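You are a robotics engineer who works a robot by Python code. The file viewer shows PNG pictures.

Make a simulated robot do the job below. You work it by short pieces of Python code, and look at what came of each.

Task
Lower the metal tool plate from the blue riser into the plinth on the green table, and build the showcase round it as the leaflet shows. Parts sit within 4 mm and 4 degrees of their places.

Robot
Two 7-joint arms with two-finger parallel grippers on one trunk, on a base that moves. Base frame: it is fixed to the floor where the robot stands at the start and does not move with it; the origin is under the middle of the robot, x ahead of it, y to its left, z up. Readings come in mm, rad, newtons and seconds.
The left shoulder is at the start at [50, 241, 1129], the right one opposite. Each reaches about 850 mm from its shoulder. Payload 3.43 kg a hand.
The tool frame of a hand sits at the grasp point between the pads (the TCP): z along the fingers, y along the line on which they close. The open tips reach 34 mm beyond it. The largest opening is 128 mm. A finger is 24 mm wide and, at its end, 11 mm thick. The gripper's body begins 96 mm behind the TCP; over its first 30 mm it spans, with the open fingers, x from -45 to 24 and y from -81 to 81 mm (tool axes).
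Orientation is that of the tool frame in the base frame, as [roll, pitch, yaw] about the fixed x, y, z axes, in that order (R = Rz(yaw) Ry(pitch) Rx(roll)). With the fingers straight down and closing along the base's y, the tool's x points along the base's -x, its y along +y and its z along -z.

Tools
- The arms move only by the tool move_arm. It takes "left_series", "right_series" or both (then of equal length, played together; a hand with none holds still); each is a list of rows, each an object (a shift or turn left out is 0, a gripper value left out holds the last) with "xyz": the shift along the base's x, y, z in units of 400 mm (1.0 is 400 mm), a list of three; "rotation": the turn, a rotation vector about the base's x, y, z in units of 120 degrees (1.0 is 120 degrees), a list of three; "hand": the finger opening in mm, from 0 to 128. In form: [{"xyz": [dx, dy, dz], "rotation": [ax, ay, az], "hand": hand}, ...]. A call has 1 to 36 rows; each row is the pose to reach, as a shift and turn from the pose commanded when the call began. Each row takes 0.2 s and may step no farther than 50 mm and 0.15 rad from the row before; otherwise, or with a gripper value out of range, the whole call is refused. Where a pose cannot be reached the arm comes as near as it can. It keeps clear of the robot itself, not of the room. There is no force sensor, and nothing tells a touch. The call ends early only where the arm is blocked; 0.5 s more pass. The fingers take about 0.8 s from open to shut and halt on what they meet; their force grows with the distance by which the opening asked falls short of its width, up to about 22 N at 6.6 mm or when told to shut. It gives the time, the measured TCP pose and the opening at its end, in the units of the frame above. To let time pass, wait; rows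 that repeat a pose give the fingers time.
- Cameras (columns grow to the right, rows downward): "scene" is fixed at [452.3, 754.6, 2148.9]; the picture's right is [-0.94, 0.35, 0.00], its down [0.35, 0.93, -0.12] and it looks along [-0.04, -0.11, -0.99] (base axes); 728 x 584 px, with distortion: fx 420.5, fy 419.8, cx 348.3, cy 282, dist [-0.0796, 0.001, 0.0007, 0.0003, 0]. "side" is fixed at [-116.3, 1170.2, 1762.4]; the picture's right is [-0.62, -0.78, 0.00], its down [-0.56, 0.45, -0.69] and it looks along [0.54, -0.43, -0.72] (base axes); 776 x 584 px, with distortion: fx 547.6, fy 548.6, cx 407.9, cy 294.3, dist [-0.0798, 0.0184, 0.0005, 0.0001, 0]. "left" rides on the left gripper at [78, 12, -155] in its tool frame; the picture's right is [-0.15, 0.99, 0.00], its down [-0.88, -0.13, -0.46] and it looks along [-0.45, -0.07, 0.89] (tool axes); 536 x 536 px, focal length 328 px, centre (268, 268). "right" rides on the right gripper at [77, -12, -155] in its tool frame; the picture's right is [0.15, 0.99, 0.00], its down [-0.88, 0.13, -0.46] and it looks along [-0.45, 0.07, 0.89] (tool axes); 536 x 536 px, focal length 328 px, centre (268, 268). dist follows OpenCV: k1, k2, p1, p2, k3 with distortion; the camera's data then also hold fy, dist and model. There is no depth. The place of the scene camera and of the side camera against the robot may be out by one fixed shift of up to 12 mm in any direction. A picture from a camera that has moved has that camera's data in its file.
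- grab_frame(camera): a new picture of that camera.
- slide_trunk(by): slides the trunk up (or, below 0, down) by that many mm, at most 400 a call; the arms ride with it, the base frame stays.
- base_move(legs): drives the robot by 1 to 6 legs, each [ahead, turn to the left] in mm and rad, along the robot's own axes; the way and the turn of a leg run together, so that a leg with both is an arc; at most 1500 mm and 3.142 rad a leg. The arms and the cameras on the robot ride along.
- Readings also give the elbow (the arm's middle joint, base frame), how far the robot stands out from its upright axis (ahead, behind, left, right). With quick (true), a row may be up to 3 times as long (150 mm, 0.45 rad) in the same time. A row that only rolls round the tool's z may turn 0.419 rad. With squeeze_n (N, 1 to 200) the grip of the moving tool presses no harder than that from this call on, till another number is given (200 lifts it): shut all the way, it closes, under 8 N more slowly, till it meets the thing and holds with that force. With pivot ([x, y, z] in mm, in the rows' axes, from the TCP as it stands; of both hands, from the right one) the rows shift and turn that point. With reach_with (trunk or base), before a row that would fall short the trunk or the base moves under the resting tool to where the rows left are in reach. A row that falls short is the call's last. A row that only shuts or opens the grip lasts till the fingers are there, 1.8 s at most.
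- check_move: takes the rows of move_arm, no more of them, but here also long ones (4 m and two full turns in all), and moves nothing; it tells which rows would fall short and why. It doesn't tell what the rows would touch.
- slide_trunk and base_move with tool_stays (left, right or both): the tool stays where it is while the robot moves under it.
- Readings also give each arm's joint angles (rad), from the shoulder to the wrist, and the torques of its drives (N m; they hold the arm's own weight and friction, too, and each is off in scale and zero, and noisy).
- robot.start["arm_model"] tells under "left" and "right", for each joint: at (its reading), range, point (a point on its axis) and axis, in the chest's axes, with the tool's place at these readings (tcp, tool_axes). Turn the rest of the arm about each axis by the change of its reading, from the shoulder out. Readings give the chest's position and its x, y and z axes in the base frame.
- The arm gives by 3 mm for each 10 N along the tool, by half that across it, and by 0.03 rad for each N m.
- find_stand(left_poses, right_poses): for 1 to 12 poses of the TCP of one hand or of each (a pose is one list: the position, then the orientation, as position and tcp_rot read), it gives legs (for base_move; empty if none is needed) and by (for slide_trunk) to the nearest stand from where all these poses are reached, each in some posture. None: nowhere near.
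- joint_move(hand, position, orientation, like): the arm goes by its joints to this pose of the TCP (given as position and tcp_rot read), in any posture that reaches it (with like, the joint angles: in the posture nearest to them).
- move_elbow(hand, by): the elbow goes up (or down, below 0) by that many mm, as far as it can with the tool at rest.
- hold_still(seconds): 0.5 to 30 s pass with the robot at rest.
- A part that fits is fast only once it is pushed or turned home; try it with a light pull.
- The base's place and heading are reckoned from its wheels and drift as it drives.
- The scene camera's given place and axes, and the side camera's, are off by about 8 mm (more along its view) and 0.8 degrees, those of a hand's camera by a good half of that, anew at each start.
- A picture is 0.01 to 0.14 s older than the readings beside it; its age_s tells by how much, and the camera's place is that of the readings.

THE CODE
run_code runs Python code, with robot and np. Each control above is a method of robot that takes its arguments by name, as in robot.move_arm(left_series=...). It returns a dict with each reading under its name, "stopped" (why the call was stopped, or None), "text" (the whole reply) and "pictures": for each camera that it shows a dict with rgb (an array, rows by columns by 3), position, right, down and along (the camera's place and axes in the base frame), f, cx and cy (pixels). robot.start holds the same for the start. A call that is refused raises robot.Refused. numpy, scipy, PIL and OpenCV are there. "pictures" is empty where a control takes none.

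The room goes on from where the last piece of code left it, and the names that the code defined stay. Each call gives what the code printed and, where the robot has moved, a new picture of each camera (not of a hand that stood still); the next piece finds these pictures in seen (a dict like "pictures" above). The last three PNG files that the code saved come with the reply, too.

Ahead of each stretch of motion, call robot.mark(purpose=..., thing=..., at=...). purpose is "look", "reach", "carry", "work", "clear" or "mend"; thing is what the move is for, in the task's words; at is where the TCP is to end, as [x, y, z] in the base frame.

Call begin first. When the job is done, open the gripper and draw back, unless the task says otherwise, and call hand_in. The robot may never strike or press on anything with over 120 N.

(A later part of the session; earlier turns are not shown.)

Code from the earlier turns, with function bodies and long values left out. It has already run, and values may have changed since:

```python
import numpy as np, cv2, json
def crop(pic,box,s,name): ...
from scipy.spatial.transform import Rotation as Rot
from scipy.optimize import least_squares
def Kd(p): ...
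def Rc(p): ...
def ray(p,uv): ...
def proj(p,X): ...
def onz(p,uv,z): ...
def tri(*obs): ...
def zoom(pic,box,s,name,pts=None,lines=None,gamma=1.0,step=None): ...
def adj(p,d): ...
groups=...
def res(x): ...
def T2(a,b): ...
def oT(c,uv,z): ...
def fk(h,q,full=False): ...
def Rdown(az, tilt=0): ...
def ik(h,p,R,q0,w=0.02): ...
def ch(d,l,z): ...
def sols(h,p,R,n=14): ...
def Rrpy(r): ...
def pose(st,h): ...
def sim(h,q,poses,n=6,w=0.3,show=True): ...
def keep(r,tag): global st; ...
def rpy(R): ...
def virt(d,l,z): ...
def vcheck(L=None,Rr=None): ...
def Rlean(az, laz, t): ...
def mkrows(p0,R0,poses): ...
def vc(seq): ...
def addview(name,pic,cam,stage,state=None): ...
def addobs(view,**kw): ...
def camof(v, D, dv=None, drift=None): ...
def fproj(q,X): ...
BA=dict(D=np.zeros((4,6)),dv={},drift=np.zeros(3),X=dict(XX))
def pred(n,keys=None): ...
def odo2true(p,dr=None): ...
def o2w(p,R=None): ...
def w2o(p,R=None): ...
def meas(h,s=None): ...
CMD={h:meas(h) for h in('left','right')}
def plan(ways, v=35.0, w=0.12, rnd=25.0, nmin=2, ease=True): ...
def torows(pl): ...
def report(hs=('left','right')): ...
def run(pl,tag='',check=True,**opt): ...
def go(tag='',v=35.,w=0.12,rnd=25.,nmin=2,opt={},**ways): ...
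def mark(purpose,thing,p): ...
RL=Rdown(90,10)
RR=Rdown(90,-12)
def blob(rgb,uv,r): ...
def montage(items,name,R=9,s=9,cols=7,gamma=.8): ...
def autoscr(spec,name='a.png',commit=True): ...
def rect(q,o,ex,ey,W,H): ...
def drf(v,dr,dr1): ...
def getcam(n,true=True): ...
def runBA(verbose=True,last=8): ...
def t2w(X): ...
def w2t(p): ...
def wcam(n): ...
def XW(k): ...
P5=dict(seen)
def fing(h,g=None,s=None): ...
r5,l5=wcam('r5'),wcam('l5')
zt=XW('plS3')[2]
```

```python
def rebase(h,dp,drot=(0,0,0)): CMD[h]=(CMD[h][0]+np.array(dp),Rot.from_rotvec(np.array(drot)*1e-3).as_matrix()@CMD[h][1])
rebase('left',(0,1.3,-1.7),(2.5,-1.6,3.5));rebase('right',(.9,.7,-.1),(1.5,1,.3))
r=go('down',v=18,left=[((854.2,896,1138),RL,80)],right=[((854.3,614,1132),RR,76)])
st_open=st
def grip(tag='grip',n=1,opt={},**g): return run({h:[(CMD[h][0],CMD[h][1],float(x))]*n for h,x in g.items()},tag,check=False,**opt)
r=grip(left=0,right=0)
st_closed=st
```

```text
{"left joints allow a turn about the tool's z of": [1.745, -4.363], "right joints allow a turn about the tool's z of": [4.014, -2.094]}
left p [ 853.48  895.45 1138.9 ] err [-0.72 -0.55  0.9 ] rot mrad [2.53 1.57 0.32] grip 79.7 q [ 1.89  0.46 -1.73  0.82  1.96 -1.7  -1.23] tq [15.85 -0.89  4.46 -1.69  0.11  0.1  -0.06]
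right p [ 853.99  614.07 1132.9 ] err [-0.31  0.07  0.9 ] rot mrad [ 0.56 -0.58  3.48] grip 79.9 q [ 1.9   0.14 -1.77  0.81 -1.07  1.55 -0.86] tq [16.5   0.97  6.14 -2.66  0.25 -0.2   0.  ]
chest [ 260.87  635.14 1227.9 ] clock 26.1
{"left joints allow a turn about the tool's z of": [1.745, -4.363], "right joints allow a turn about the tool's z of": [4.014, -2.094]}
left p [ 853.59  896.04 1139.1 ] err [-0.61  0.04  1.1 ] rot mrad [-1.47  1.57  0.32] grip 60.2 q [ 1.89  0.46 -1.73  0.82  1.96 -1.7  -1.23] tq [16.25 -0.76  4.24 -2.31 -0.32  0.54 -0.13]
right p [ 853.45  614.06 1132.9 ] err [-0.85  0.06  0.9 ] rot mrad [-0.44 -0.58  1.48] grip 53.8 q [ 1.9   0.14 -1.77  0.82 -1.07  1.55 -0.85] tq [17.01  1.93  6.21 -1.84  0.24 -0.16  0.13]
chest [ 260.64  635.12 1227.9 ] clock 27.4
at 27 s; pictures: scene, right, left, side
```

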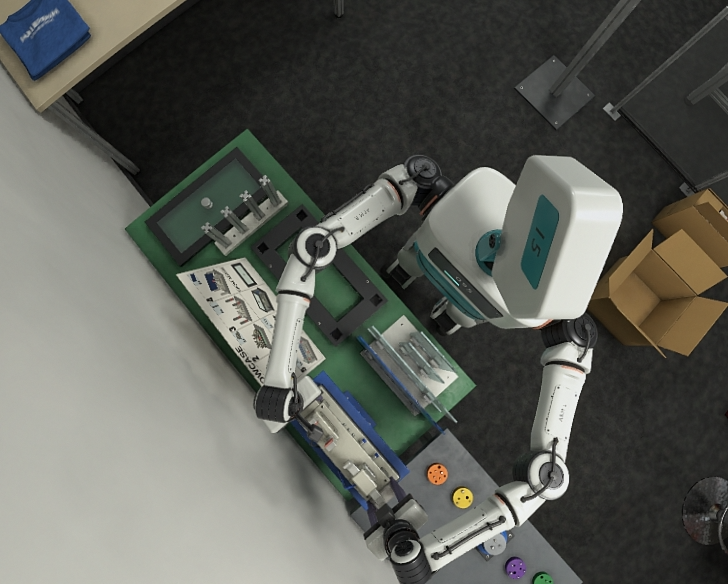

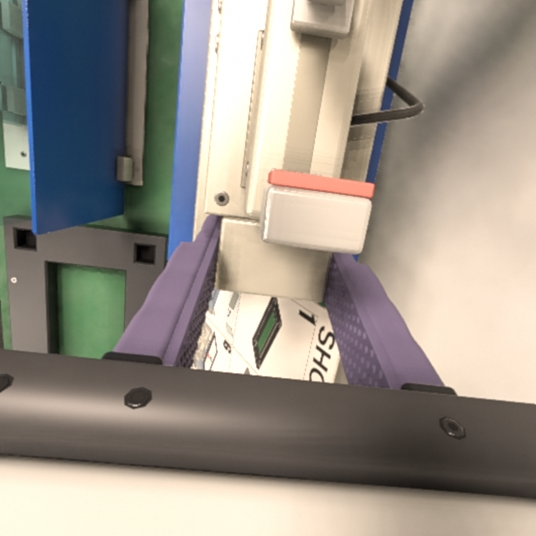

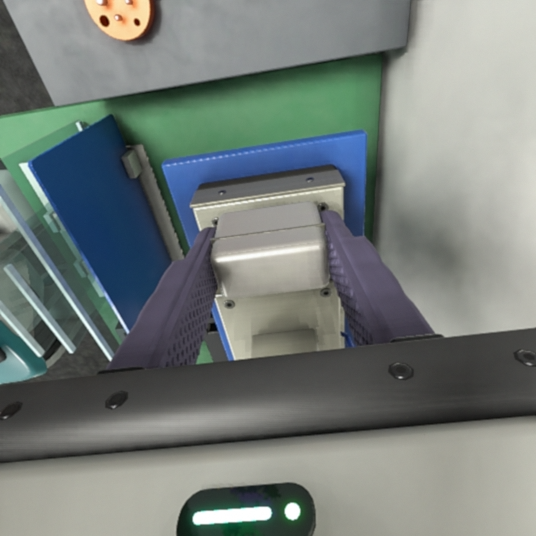

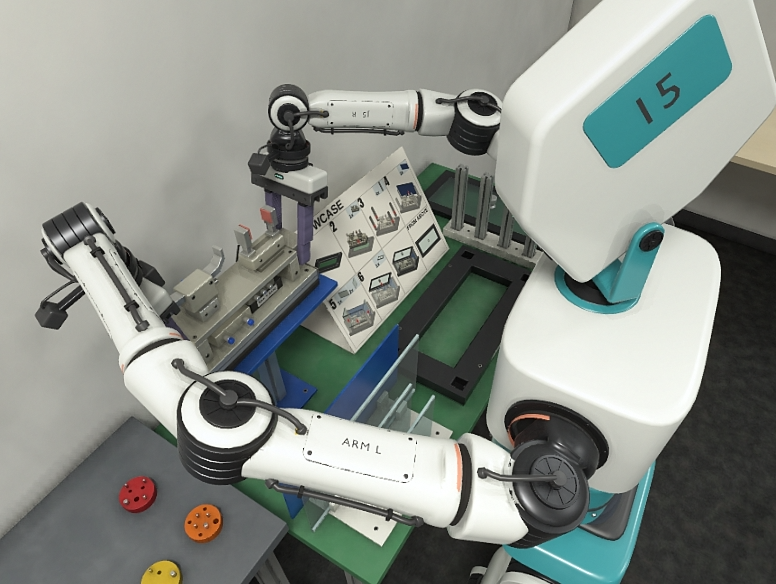

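```python
P6=dict(seen); addview('l6',P6['left'],'left',2,st);addview('r6',P6['right'],'right',2,st)
PC0=np.array([854.1,755.7,1083.7])
OFF={h:(CMD[h][0]-PC0,CMD[h][1]) for h in CMD}
def both(*cs):
    o={'left':[],'right':[]}
    for c in cs:
        Rz_=Rot.from_euler('z',c[3] if len(c)>3 else 0).as_matrix()
        for h in o: o[h].append((np.array(c[:3])+Rz_@OFF[h][0],Rz_@OFF[h][1]))
    return o
mark('carry','metal tool plate',(612,347+140,897))
r=go('lift',v=7,**both(PC0+[0,0,26]))
def force(h,s1,s0):
    q=np.array(s1[h+'_joint angles']);p,R,pts,ax=fk(h,q,True)
    J=np.array([np.cross(ax[i],p-pts[i]) for i in range(7)])/1000
    dt=np.array(s1[h+'_joint torques'])-np.array(s0[h+'_joint torques'])
    w=np.array([1,1,1,1,2,2,2])
    return np.linalg.lstsq(J*w[:,None],dt*w,rcond=None)[0]
for h in CMD: print(h,force(h,st,st_closed))
```

```text
{"left joints allow a turn about the tool's z of": [1.745, -4.363], "right joints allow a turn about the tool's z of": [4.014, -2.094]}
left p [ 857.76  894.91 1162.7 ] err [ 3.56 -1.09 -1.3 ] rot mrad [-2.47  4.52 -1.2 ] grip 60.1 q [ 1.92  0.42 -1.71  0.73  1.95 -1.76 -1.26] tq [24.24 -0.41  7.31 -3.12  0.19  0.22 -0.1 ]
right p [ 856.39  613.91 1155.9 ] err [ 2.09 -0.09 -2.1 ] rot mrad [ 0.56  3.51 -1.65] grip 53.8 q [ 1.93  0.11 -1.75  0.74 -1.06  1.61 -0.88] tq [25.23  2.78  9.36 -4.26  0.74 -0.22 -0.1 ]
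chest [ 262.84  634.72 1227.2 ] clock 29.1
left [-1.95  0.8  14.51]
right [-0.82 -1.03 15.15]
at 29 s; pictures: scene, right, left, side
```

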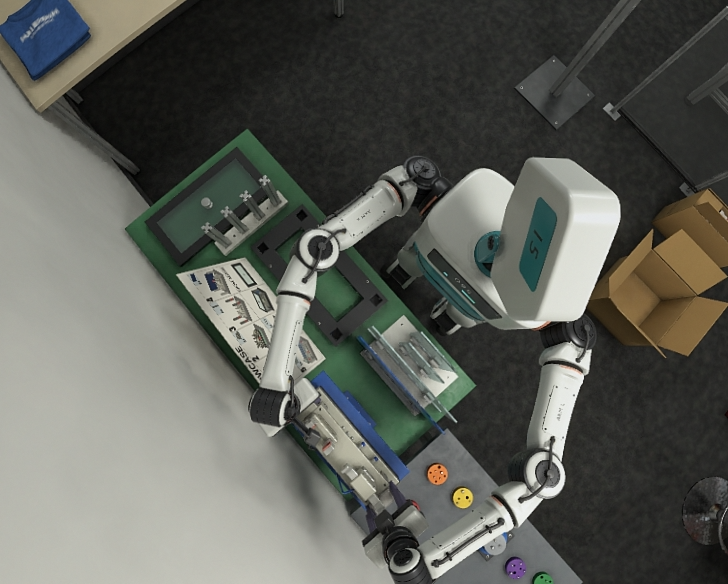

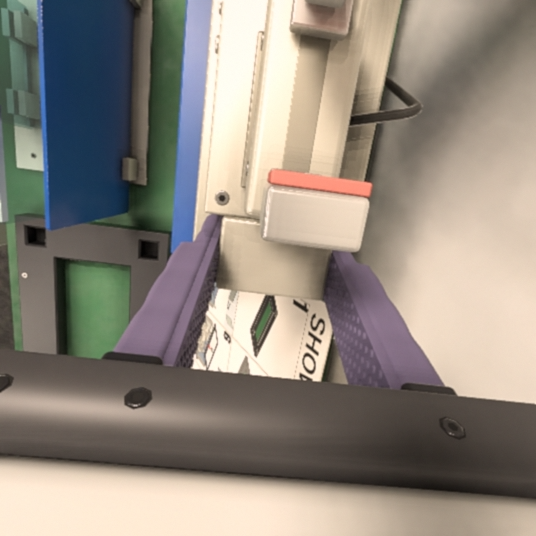

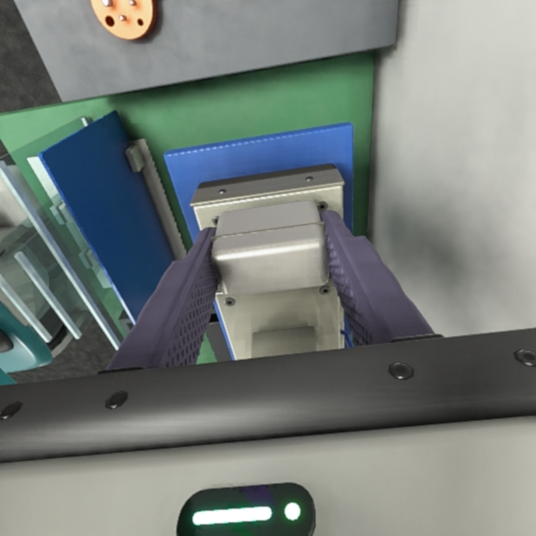

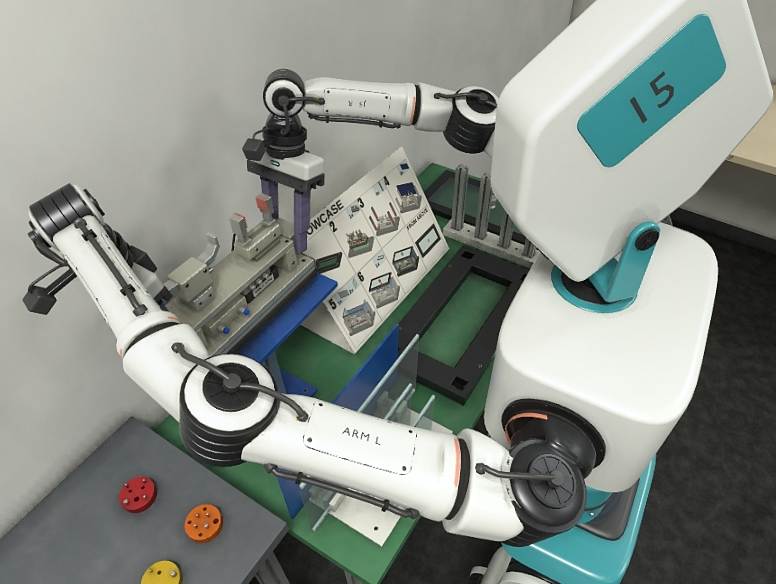

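```python
P7=dict(seen); addview('l7',P7['left'],'left',2,st);addview('r7',P7['right'],'right',2,st); st_lift=st
r=go('carry',v=30,rnd=40,**both((720,745,1110),(625,470,1105),(612.3,352,1040),(612.3,347.7,900)))
```

```text
{"left joints allow a turn about the tool's z of": [2.967, -1.745], "right joints allow a turn about the tool's z of": [4.189, -1.571]}
left p [612.52 486.69 956.7 ] err [ 0.12 -1.31  2.4 ] rot mrad [-1.46  2.56 -5.85] grip 60.1 q [ 1.81 -0.2  -1.92  1.52  1.85 -1.03  0.  ] tq [16.78  4.91 10.11 -4.28 -0.31  0.61  0.14]
right p [610.6  205.38 947.8 ] err [-1.9  -0.62 -0.5 ] rot mrad [-1.43  3.52 -6.66] grip 53.8 q [ 1.89  1.68 -2.01  1.94 -1.45  1.41 -1.28] tq [ 9.43 -3.14 12.26  0.28  0.98  0.07 -0.28]
chest [ 262.93  634.36 1226.3 ] clock 35.1
at 35 s; pictures: scene, right, left, side
```

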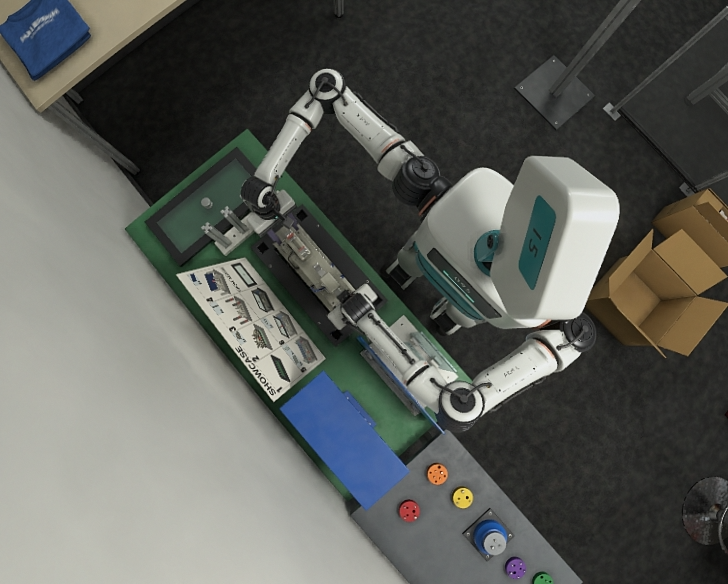

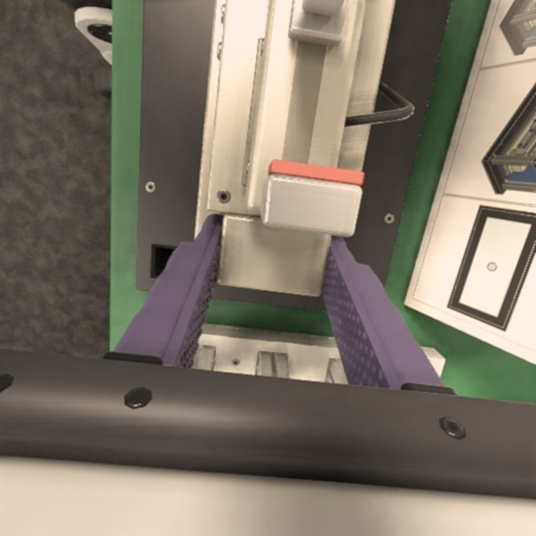

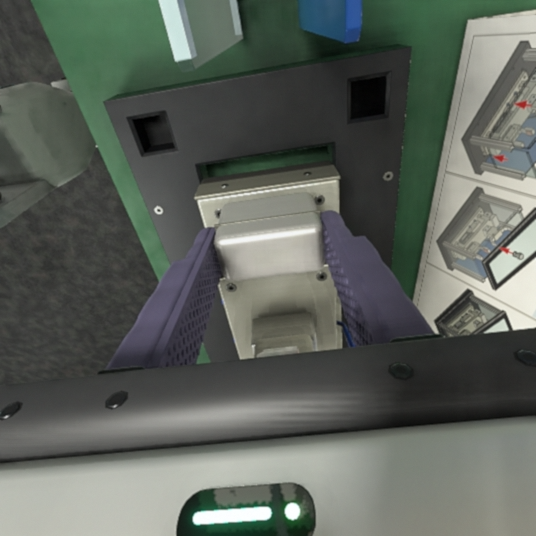

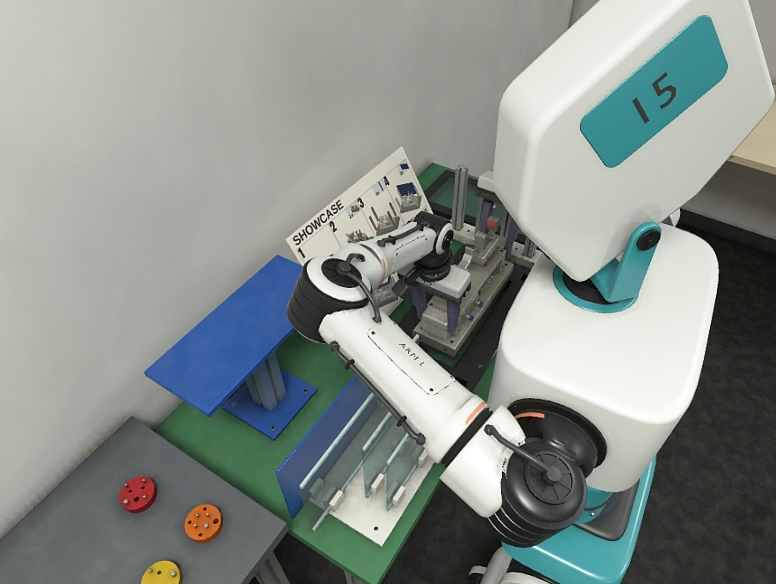

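```python
P8=dict(seen); addview('l8',P8['left'],'left',2,st);addview('r8',P8['right'],'right',2,st); st_hov=st
zoom(P8['left'],(95,35,420,310),3.8,'a.png',gamma=.7,step=10)
zoom(P8['right'],(130,150,420,380),4,'b.png',gamma=.8,step=10)
autoscr({'r8':['scrA','scrC','rackS1'],'l8':['scrB','scrD']},'c.png')
```

```text
at 35 s; pictures: a.png, b.png, c.png
```

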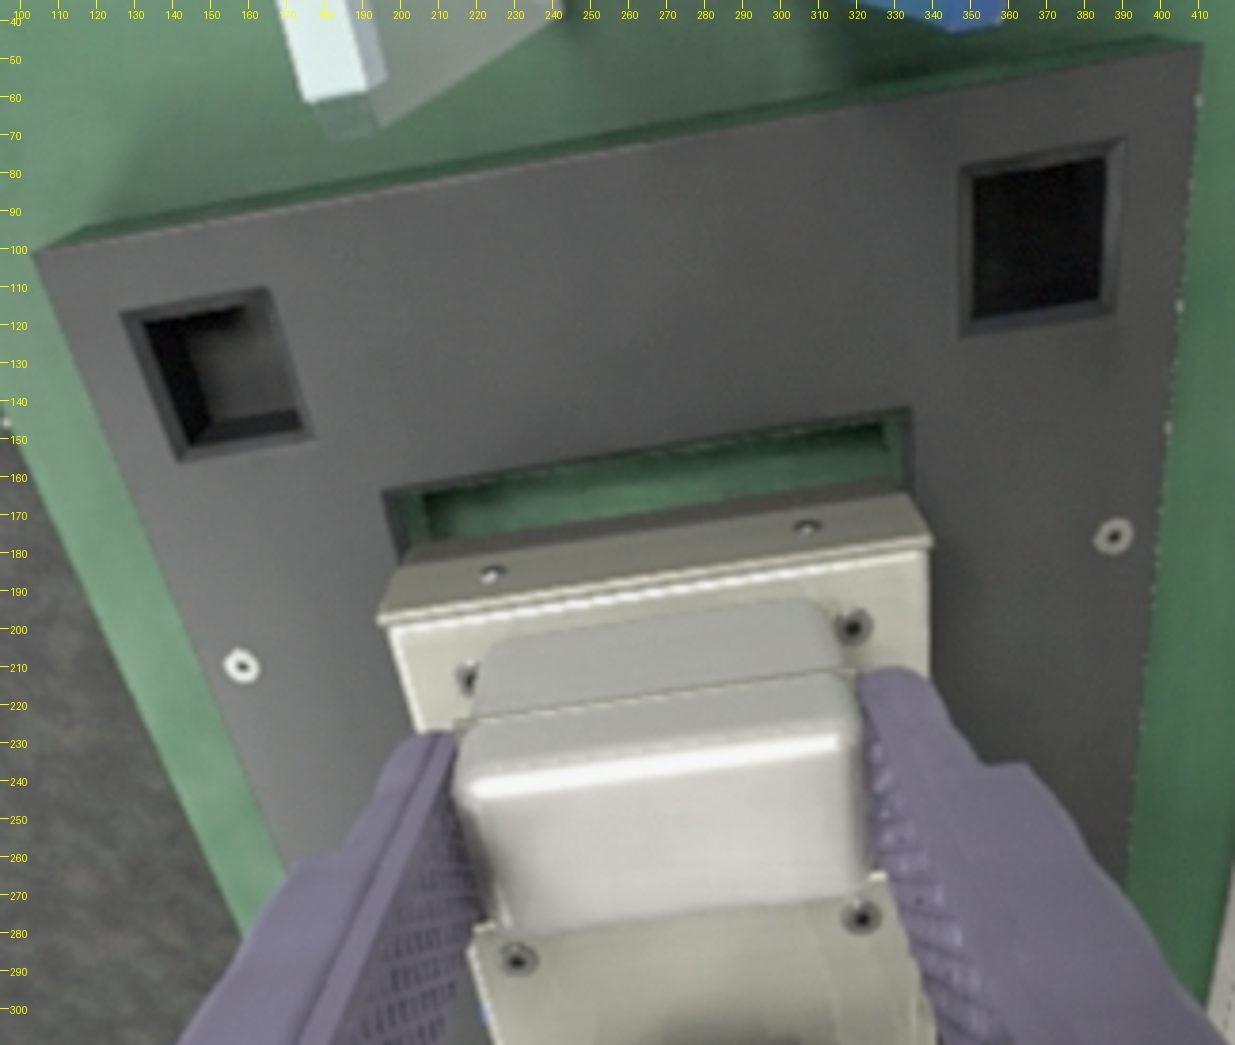

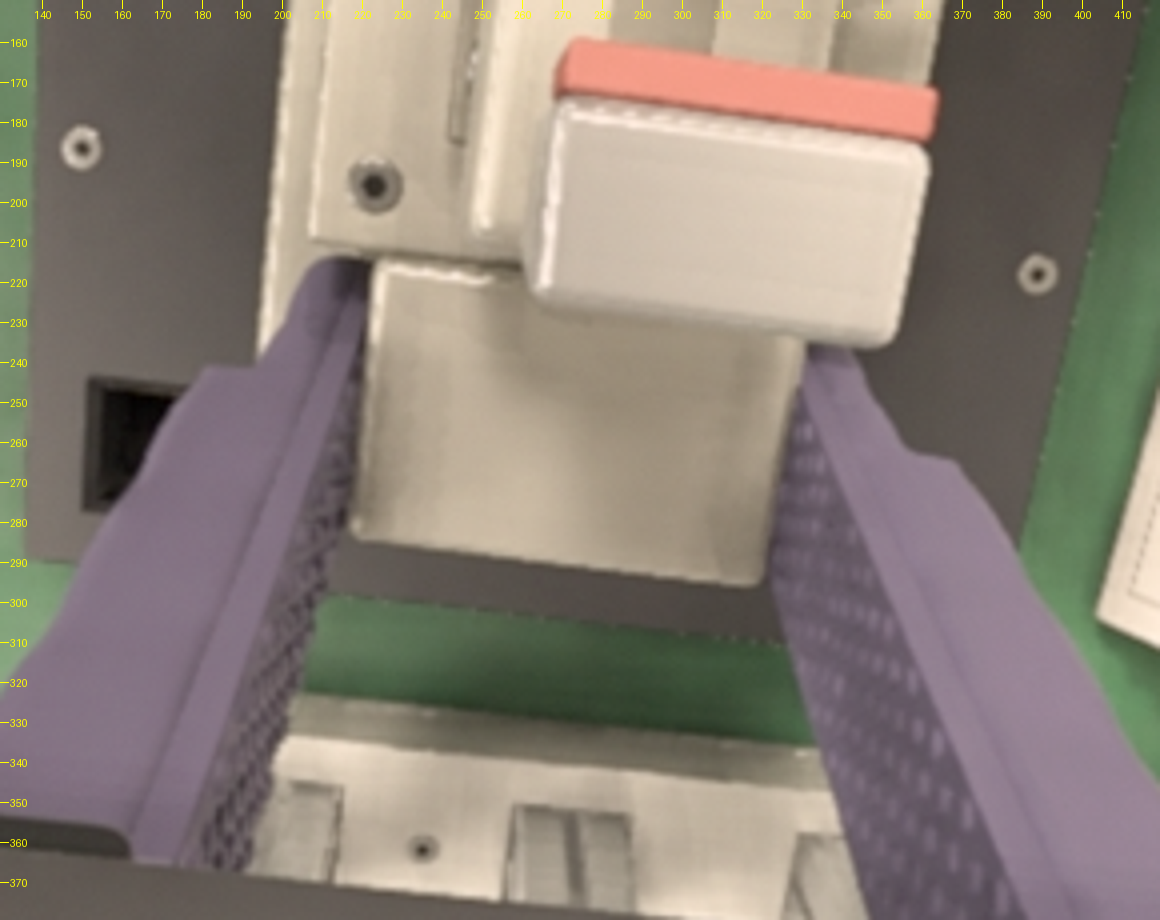

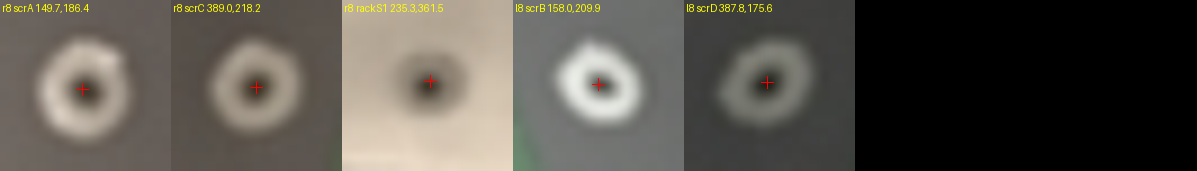

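```python
def xdiag(a,b,c,d):
    h=lambda p:np.r_[p,1.];x=np.cross(np.cross(h(a),h(c)),np.cross(h(b),h(d)));return tuple(x[:2]/x[2])
addobs('r8',rackS1=(235.2,361.8))
addobs('l8',holeFL=xdiag((126,116.3),(165.3,109.7),(177.5,150),(141,156.3)),holeBL=xdiag((347,78),(391,70.3),(387.7,117),(347,123.5)))
runBA(last=3)
for k in ['holeFR','holeFL','holeBR','holeBL','scrA','scrB','scrC','scrD','post1','post2','post3','post4','knob']: print(k,XW(k),BA['sd'][k])
l8,r8=wcam('l8'),wcam('r8');zp=XW('holeFL')[2]
print('open',onz(l8,[(194.5,163.7),(334.7,141.5)],zp),'outer',onz(l8,[(103.3,101.5),(411,46.2)],zp),onz(r8,(135.5,289.5),zp))
print('holes',onz(l8,[(126,116.3),(165.3,109.7),(177.5,150),(141,156.3),(347,78),(391,70.3),(387.7,117),(347,123.5)],zp),onz(r8,[(151.3,243.3),(150,277.3)],zp))
print('inner',onz(l8,[(350.5,81.3),(386,75),(384.3,113.3),(350.3,119)],zp-3))
print('floor',onz(l8,[(205.5,164.3),(327.5,145.3)],zp-33))
PM={k:XW(k)-np.mean([XW(j) for j in('plS3','plS4','plS5','plS6')],0)*[1,1,0]-[0,0,XW('cFL')[2]] for k in['cFL','cBL','plE1','plE2','plS3','plS4','plS5']}
PM['b1']=np.array([-26.8,-155.3,58.5]);PM['b2']=np.array([26.8,-155.3,58.5])
def fitpose(model,obs,x0,prior=None):
    def f(x):
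        R=Rot.from_rotvec(x[3:]*1e-3).as_matrix()
        r=[(fproj(q,x[:3]+R@model[k])[0]-uv)/.4 for q,k,uv in obs]
        if prior is not None: r.append((x-x0)/prior)
        return np.concatenate(r)
    o=least_squares(f,np.array(x0,float),loss='soft_l1');return o.x,np.sqrt(np.diag(np.linalg.inv(o.jac.T@o.jac))),o.fun*.4
ob=[(l8,k,uv) for k,uv in dict(cFL=(193.3,197.8),cBL=(340.5,176.3),plE1=(224,185.3),plE2=(307,172.8),plS4=(230.7,287),plS5=(321.2,276)).items()]+[(r8,'plS3',(223.2,195.8)),(r8,'b1',(216.5,284)),(r8,'b2',(321,296))]
x,s_,e=fitpose(PM,ob,[612,347,895,0,0,0]);print(x,s_,e)
PCn=np.mean([XW(k) for k in['holeFR','holeFL','holeBR','holeBL','scrA','scrB','scrC','scrD']],0)
v=XW('scrB')-XW('scrA')+XW('scrD')-XW('scrC');print('plinth',PCn,'yaw mrad',-1e3*v[0]/v[1])
```

```text
cost 78.4 n 261
[[ 0.03  5.62  0.49  2.5  -3.02 -5.98]
 [-1.06  1.33  6.96 -1.11  0.23  5.81]]
sd [0.85 1.7  1.82 1.41 1.41 1.68 0.89 1.12 2.2  1.59 1.31 1.57]
drift [ 21.8   12.49 -10.23] [ 0.26 -0.87 -0.49]
r5 6 0.14 [-0.35 -0.56 -0.12  0.22 -0.28 -0.22] []
l8 4 0.25 [-0.43 -0.22 -0.    0.39 -0.26 -0.62] []
r8 3 0.13 [ 0.17  0.1   0.27 -0.26  0.23  0.1 ] []
holeFR [530.92 166.3  832.63] [0.88 0.83 2.36]
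holeFL [530.74 530.29 832.43] [1.2  1.13 2.35]
holeBR [694.38 165.57 832.76] [1.21 1.14 2.37]
holeBL [695.42 530.6  832.8 ] [1.3  1.25 2.35]
scrA [513.65 227.25 833.21] [0.9  0.87 2.36]
scrB [513.39 467.95 833.16] [1.09 1.05 2.34]
scrC [714.16 227.27 832.88] [1.07 1.08 2.36]
scrD [713.72 468.27 832.95] [1.24 1.24 2.36]
post1 [ 563.5    71.59 1014.21] [0.9  0.92 2.48]
post2 [ 634.51   71.41 1014.29] [0.96 0.88 2.45]
post3 [ 704.14   72.99 1014.09] [1.34 1.55 2.49]
post4 [ 774.99   72.44 1014.07] [1.42 1.53 2.49]
knob [738.44 -71.07 848.08] [1.47 1.12 2.82]
open [[556.34 502.84 832.43]
 [670.4  503.01 832.43]] outer [[503.62 557.42 832.43]
 [723.36 558.16 832.43]] [504.21 136.95 832.43]
holes [[515.85 545.4  832.43]
 [546.35 545.32 832.43]
 [546.1  515.57 832.43]
 [515.65 515.24 832.43]
 [680.26 545.72 832.43]
 [710.96 545.83 832.43]
 [710.77 515.01 832.43]
 [680.11 515.04 832.43]] [[516.32 180.26 832.43]
 [516.36 149.79 832.43]]
inner [[683.37 542.79 829.43]
 [708.58 542.95 829.43]
 [708.98 517.29 829.43]
 [683.26 517.14 829.43]]
floor [[557.59 490.45 799.43]
 [669.52 490.4  799.43]]
[612.98 345.17 888.41 -35.35  -1.06  -5.44] [0.23 0.32 0.5  2.71 4.7  0.96] [ 1.46  0.12 -0.61  0.64  0.6   1.6  -0.28  1.82  0.11  0.11 -0.15  0.02  0.35 -0.79 -0.08 -1.08  0.02 -0.41]
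plinth [613.3  347.93 832.85] yaw mrad 1.4598689757852903
at 35 s; pictures: none, as the robot has not moved
```

```python
print(PM)
for sub in (ob[:6],ob[6:]):
    x,s_,e=fitpose(PM,sub,[612,347,892,0,0,0],np.array([50,50,50,20,10,10]));R=Rot.from_rotvec(x[3:]*1e-3).as_matrix()
    print(x,s_,e,'\n left end bottom',x[:3]+R@[0,150,-40],'right',x[:3]+R@[0,-150,-40])
zoom(P6['left'],(180,155,360,320),6,'a.png',gamma=.8,step=10)
zoom(P8['left'],(180,155,360,320),6,'b.png',gamma=.8,step=10)
zoom(P6['right'],(180,155,380,320),6,'c.png',gamma=.8,step=10)
```

```text
{'cFL': array([-51.  , 149.65,   0.  ]), 'cBL': array([ 50.92, 149.79,  -0.13]), 'plE1': array([-30.42, 150.49, -11.05]), 'plE2': array([ 29.46, 150.83, -10.98]), 'plS3': array([ -27.76, -111.94,   58.51]), 'plS4': array([-28.07, 111.77,  58.49]), 'plS5': array([ 27.78, 112.06,  58.69]), 'b1': array([ -26.8, -155.3,   58.5]), 'b2': array([  26.8, -155.3,   58.5])}
[613.06 346.61 887.27 -18.67  -1.07  -5.23] [0.9  0.36 1.63 8.61 5.   6.29] [ 0.62 -1.02 -0.18 -0.75 -0.03  0.17 -0.17  0.24 -0.06  0.26  0.08  0.12  0.01 -0.   -0.04 -0.37 -0.04 -0.21] 
 left end bottom [613.89 495.83 844.48] right [612.32 195.89 850.08]
[612.46 346.81 893.38  -3.81   2.78  -2.94] [ 0.65  1.2   3.15 19.91  9.61  3.84] [-0.1   0.14 -0.01 -0.22  0.13  0.05  0.   -0.    0.01 -0.08  0.11 -0.12] 
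 left end bottom [612.79 496.65 852.81] right [611.91 196.65 853.96]
at 35 s; pictures: a.png, b.png, c.png
```

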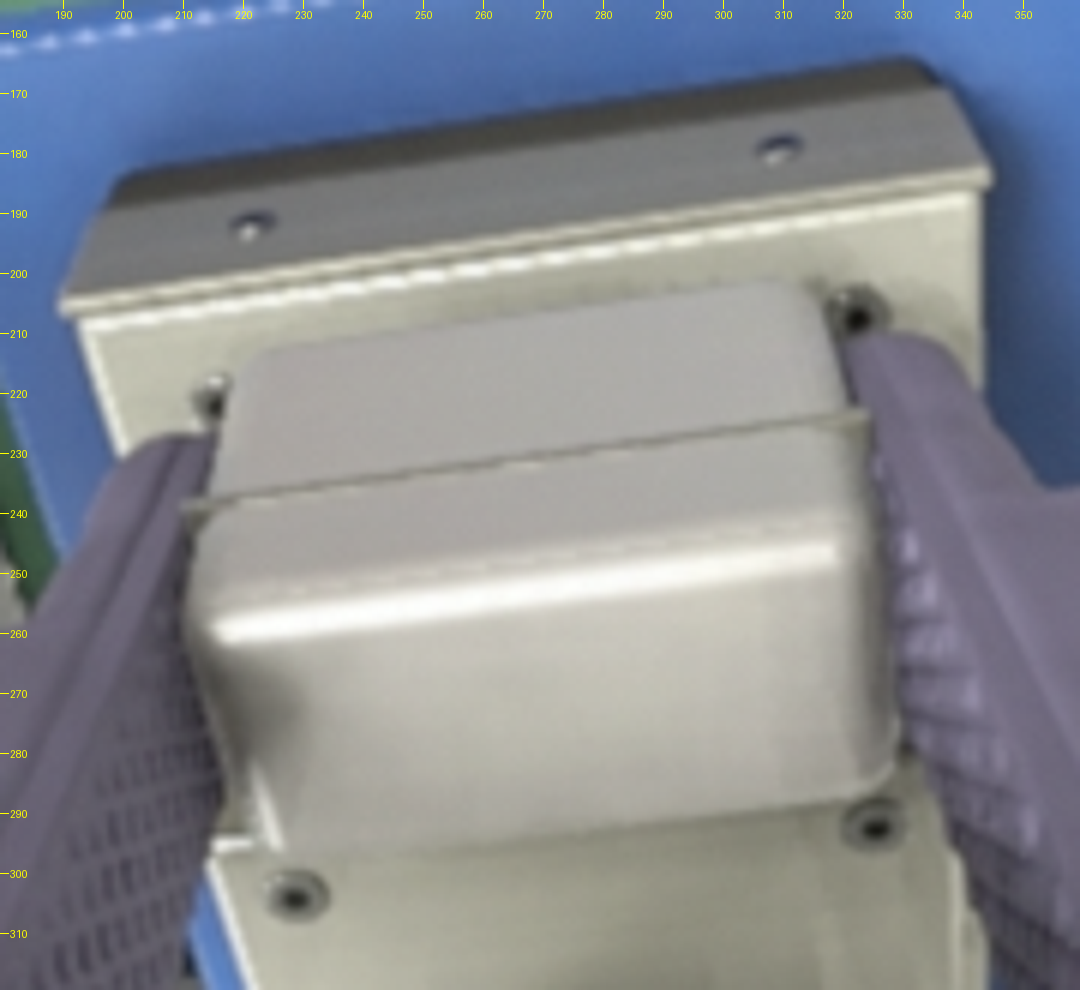

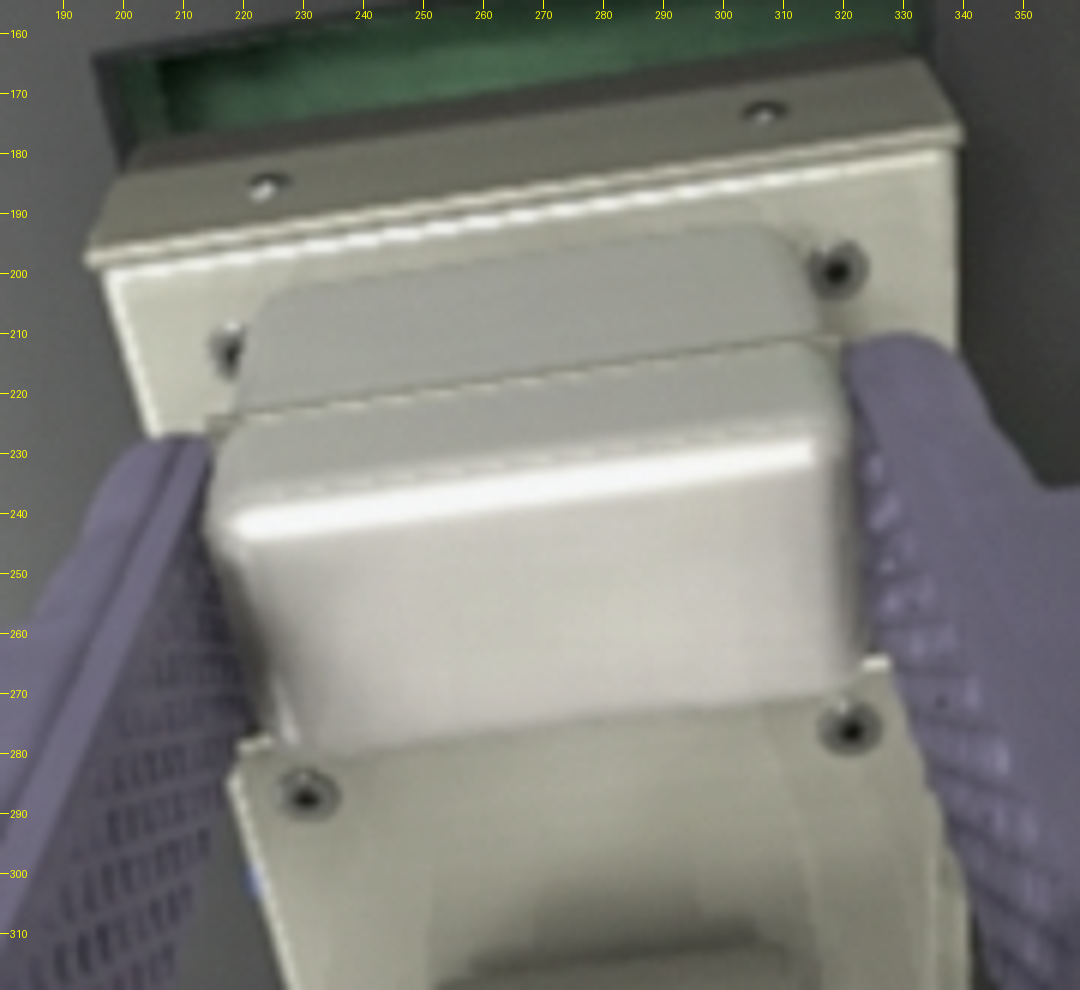

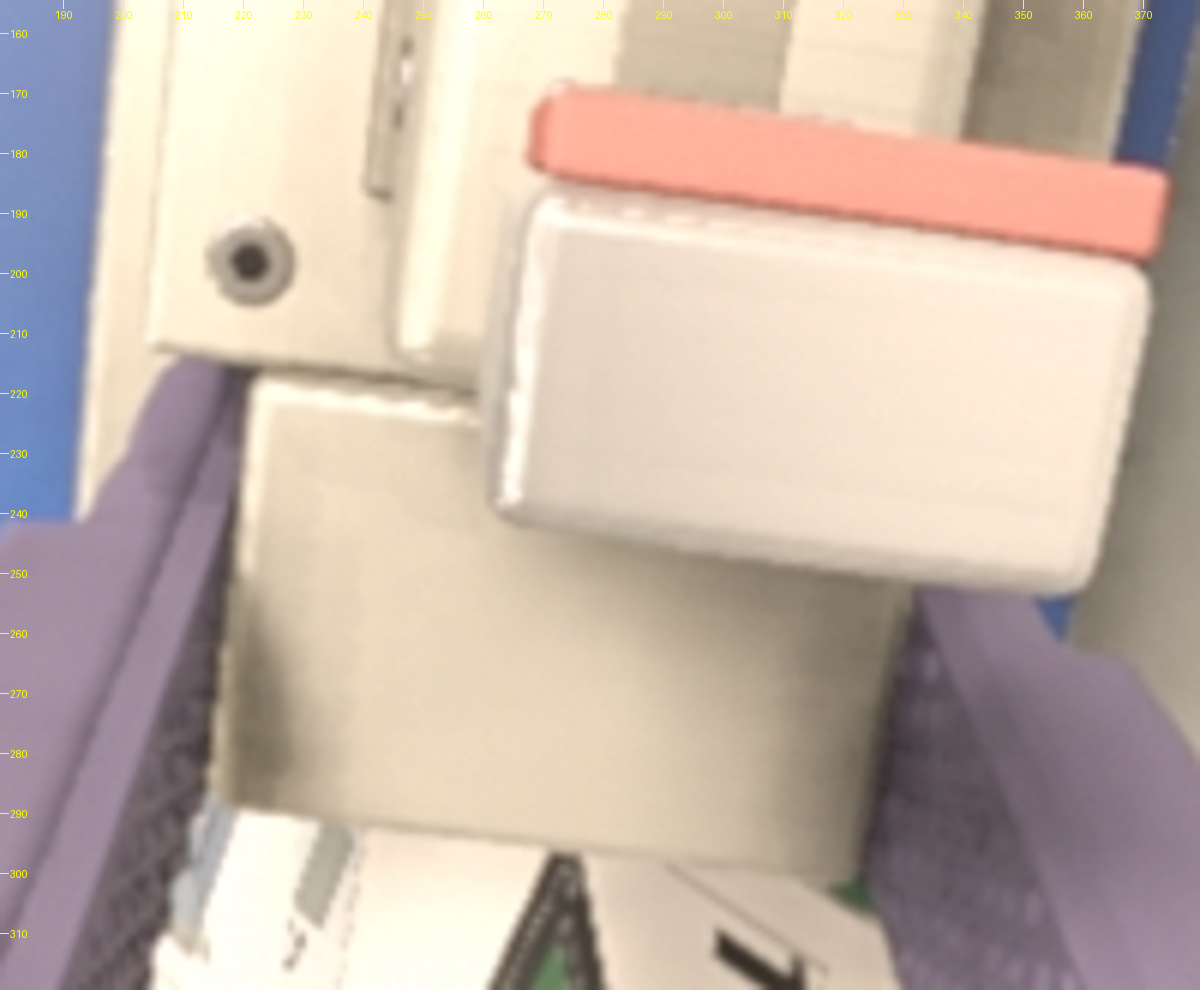

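```python
mid=(CMD['left'][0]+CMD['right'][0])/2
Rc_=Rot.from_rotvec([0.023,0,0.005]).as_matrix()
def tw(dz): return {h:(mid+Rc_@(CMD[h][0]-mid)+[0.4,0.9,dz],Rc_@CMD[h][1]) for h in CMD}
a,b=tw(-6),tw(-50)
pl1=plan({h:[a[h]] for h in a},v=4,nmin=2,ease=False)
pl={h:pl1[h]+[(a[h][0]+(b[h][0]-a[h][0])*t,b[h][1],0.) for t in (.1,.25,.45,.65,.8,.92,1)] for h in a}
r=run(pl,'lower')
for h in CMD: print(h,force(h,st,st_hov))
```

```text
{"left joints allow a turn about the tool's z of": [2.967, -1.396], "right joints allow a turn about the tool's z of": [4.189, -1.571]}
left p [610.61 488.16 920.4 ] err [-1.48 -0.63 12.86] rot mrad [-2.47 -0.54 -3.31] grip 60.1 q [ 1.76 -0.24 -1.99  1.48  1.81 -0.98  0.02] tq [ 9.19 -0.08  4.68 -1.36  0.1   0.39 -0.12]
right p [610.07 205.68 902.7 ] err [-3.53 -1.33  7.64] rot mrad [-5.45  1.59 -2.04] grip 53.8 q [ 1.8   1.64 -2.08  1.89 -1.45  1.24 -1.34] tq [ 4.06 -3.92  6.99  1.56  1.08 -1.12 -0.15]
chest [ 259.62  634.11 1224.2 ] clock 37.3
left [ -3.59  -3.66 -23.01]
right [  4.6    6.68 -23.02]
at 37 s; pictures: scene, right, left, side
```

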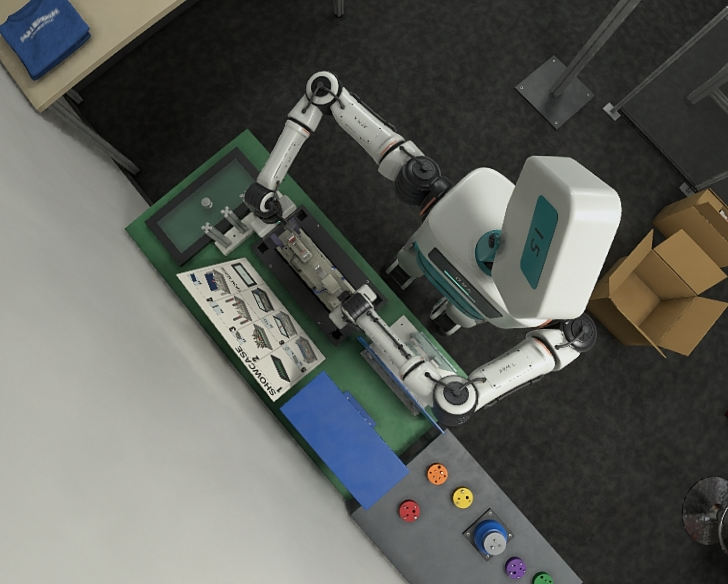

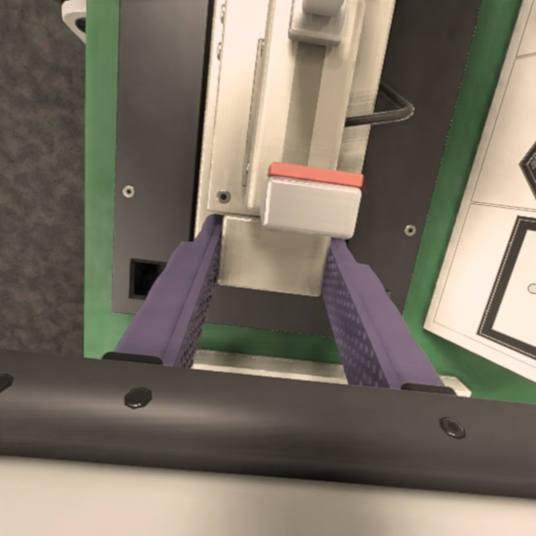

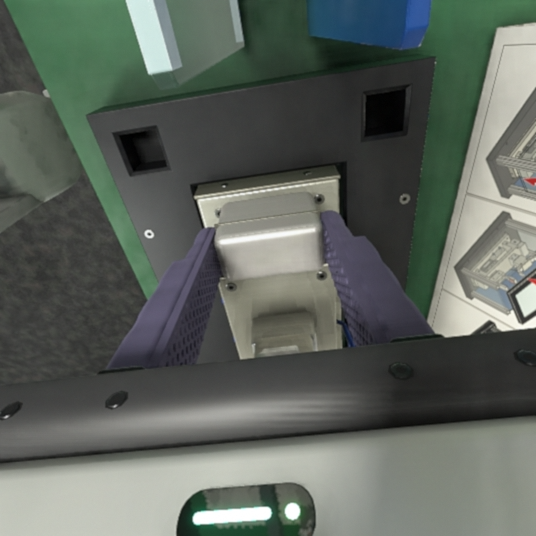

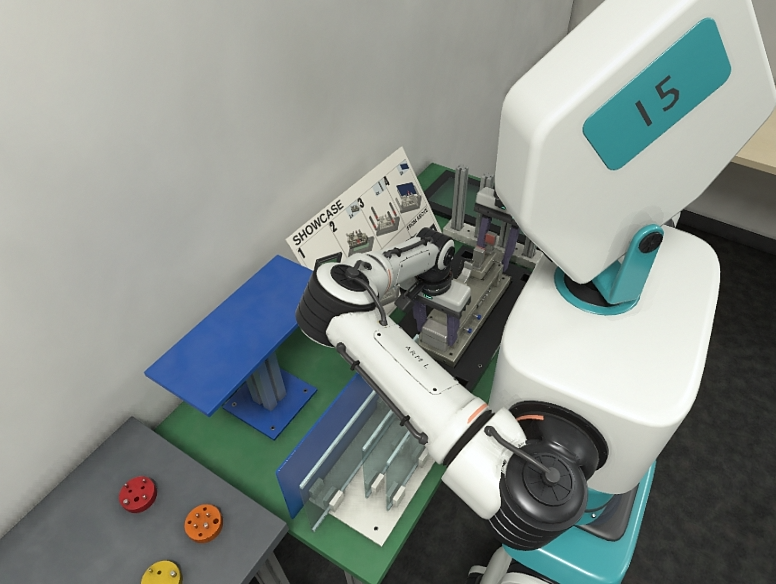

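```python
P9=dict(seen); addview('l9',P9['left'],'left',2,st);addview('r9',P9['right'],'right',2,st)
autoscr({'r9':['scrA','scrC'],'l9':['scrB','scrD']},'c.png')
runBA(last=3)
l8,l9,r9=wcam('l8'),wcam('l9'),wcam('r9');zp=XW('holeFL')[2]
def vdrop(q,top,uv):
    zs=np.arange(top[2]-260,top[2]+260,.1);P=np.c_[np.full(len(zs),top[0]),np.full(len(zs),top[1]),zs];e=np.linalg.norm(fproj(q,P)-uv,axis=1);return round(zs[e.argmin()],1),round(e.min(),2)
print(zp,vdrop(l8,onz(l8,(103.3,101.5),zp),(116.5,94)),vdrop(l8,onz(l8,(411,46.2),zp),(397.5,43.5)))
l5=wcam('l5');print('plate bottom on riser',vdrop(l5,XW('cBL')+[-1,-1,0],(322.5,153.5)),XW('cBL'))
zoom(P9['left'],(180,150,360,310),6,'a.png',gamma=.7,step=10)
zoom(P9['right'],(110,150,420,350),4,'b.png',gamma=.7,step=10)
```

```text
cost 82.4 n 269
[[ 0.28  5.    0.14  1.85 -3.36 -5.74]
 [-0.89  1.48  6.63 -0.99 -0.07  6.  ]]
sd [0.8  1.66 1.78 1.37 1.35 1.64 0.87 1.08 2.16 1.56 1.28 1.49]
drift [ 22.    13.24 -10.18] [ 0.09 -1.   -0.42]
r8 3 0.19 [-0.08  0.24  0.57 -0.49 -0.11 -0.09] []
l9 2 0.11 [ 0.26 -1.19 -0.24  1.03  0.35  0.15] []
r9 2 0.11 [ 0.29 -0.   -0.34  0.04  0.34  0.29] []
832.1977838087444 (np.float64(804.2), np.float64(0.76)) (np.float64(804.4), np.float64(0.48))
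plate bottom on riser (np.float64(1045.5), np.float64(0.29)) [ 905.26  906.02 1083.69]
at 37 s; pictures: c.png, a.png, b.png
```

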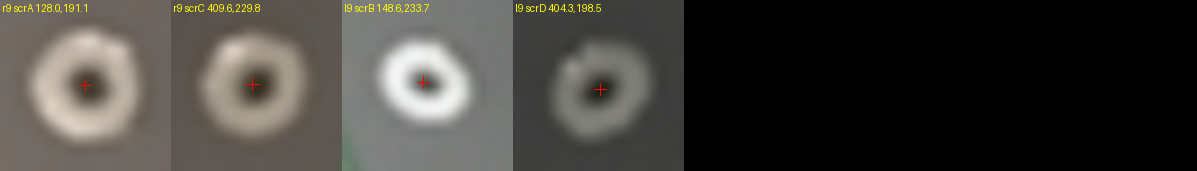

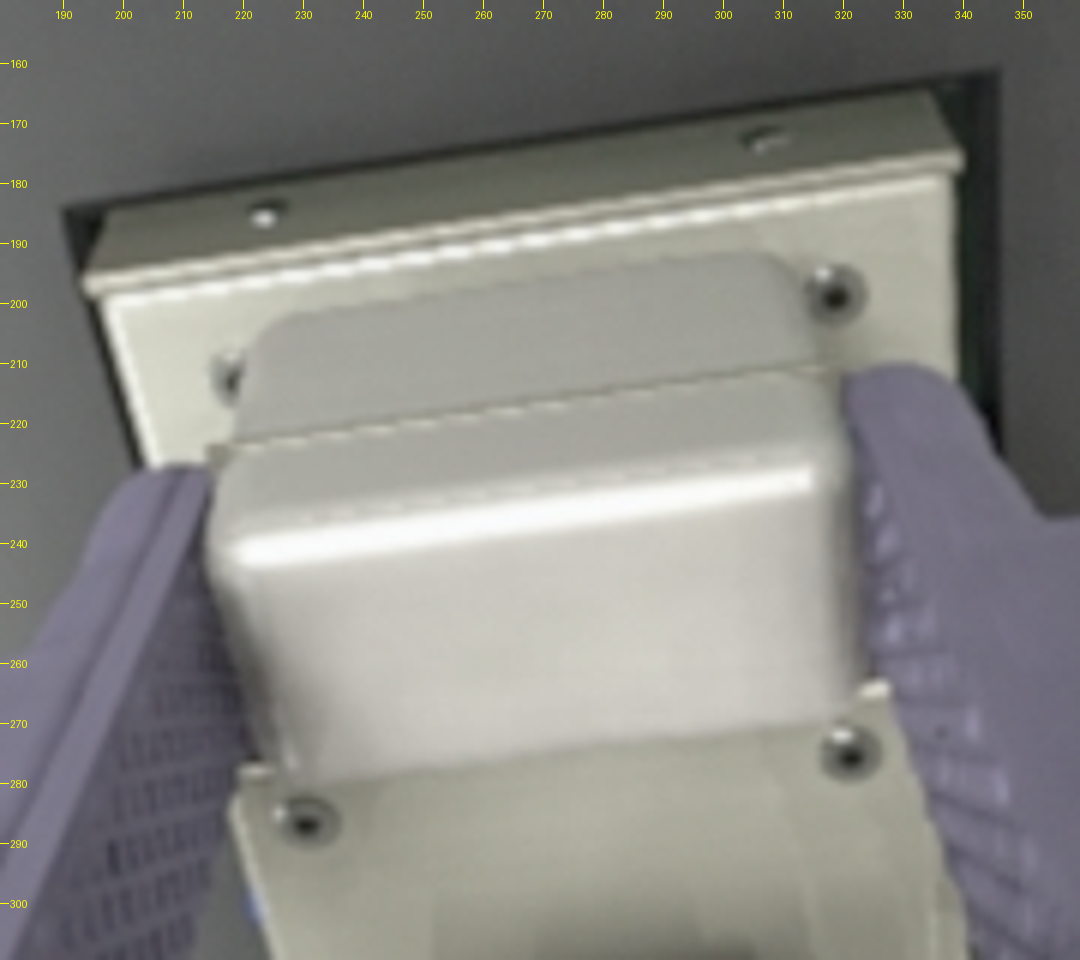

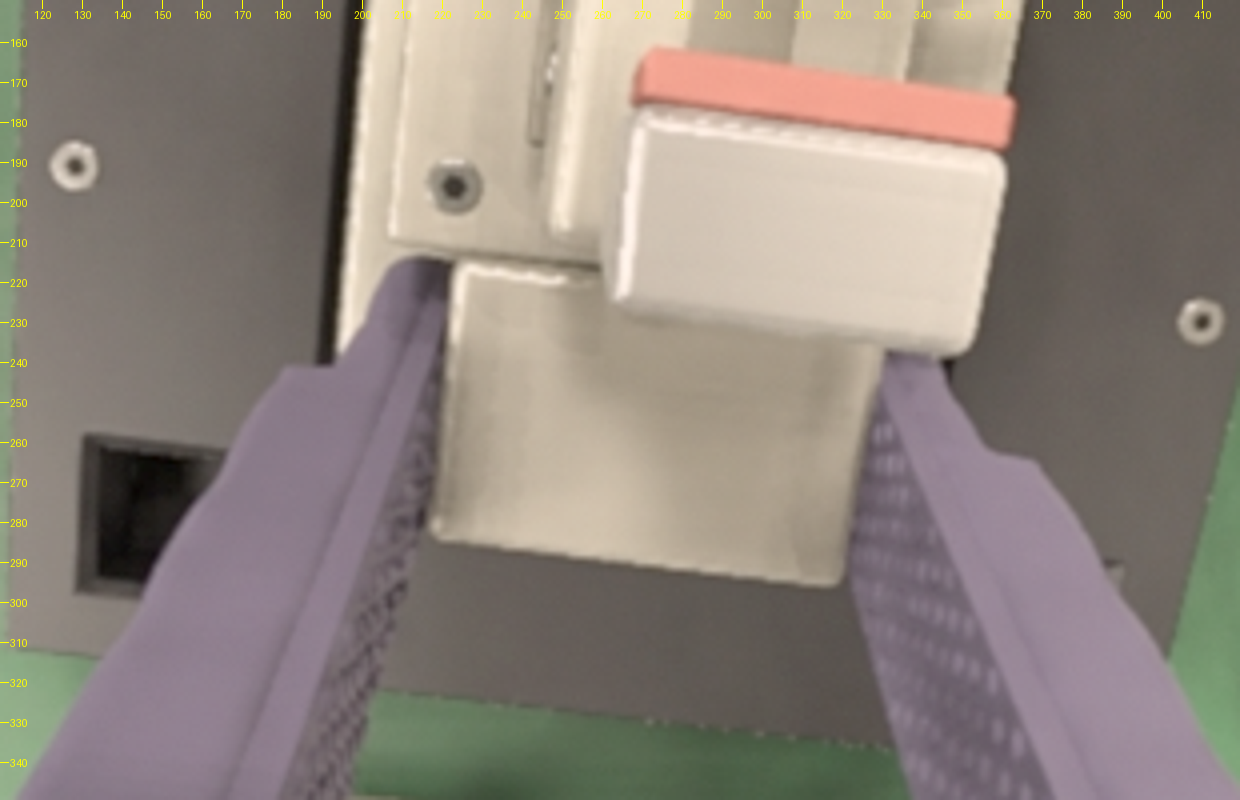

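```python
ob=[(l9,k,uv) for k,uv in dict(cFL=(193,197),cBL=(340.3,175.7),plE1=(223.8,185),plE2=(306.8,172.5),plS4=(230.6,286.6),plS5=(321,275)).items()]+[(r9,'plS3',(223.2,196)),(r9,'b1',(216.7,284.2)),(r9,'b2',(321,296.3))]
for sub in (ob[:6],ob[6:],ob):
    x,s_,e=fitpose(PM,sub,[612,347,845,0,0,0],np.array([50,50,50,8,5,10]));R=Rot.from_rotvec(x[3:]*1e-3).as_matrix()
    print(x,s_,e,'\n left end top',x[:3]+R@[0,150,0],'right',x[:3]+R@[0,-150,0])
print(onz(l9,[(189.5,184),(346,161)],zp))
print(np.mean([XW(k) for k in['scrA','scrB','scrC','scrD']],0))
```

```text
[611.99 348.88 847.11  -3.58  -1.02   0.52] [0.7  0.34 1.34 6.65 3.83 4.9 ] [ 0.67 -0.69 -0.29 -0.48 -0.09  0.07 -0.26  0.23 -0.03  0.05  0.24  0.45 -0.    0.02  0.02 -0.18 -0.08  0.02] 
 left end top [611.91 498.88 846.58] right [612.07 198.88 847.65]
[612.2  347.77 849.34   0.05   0.46   4.94] [0.54 0.5  1.37 7.96 4.92 3.6 ] [ 0.07  0.14 -0.21 -0.18  0.12  0.02  0.    0.01  0.03  0.    0.04  0.2 ] 
 left end top [611.46 497.77 849.35] right [612.94 197.77 849.34]
[612.42 347.56 846.88 -12.26  -2.44   4.17] [0.21 0.45 0.53 3.31 4.02 0.92] [ 1.48  0.41 -0.85  0.41  0.45  1.28 -0.5   1.32  0.33 -0.05 -0.09  0.24  0.36 -1.1  -0.09 -1.58 -0.01 -1.22  0.    0.    0.02 -0.61 -0.2   0.17] 
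 left end top [611.8  497.54 845.04] right [613.04 197.57 848.72]
[[556.47 502.53 832.2 ]
 [669.86 502.76 832.2 ]]
[613.47 347.37 832.84]
at 37 s; pictures: none, as the robot has not moved
```

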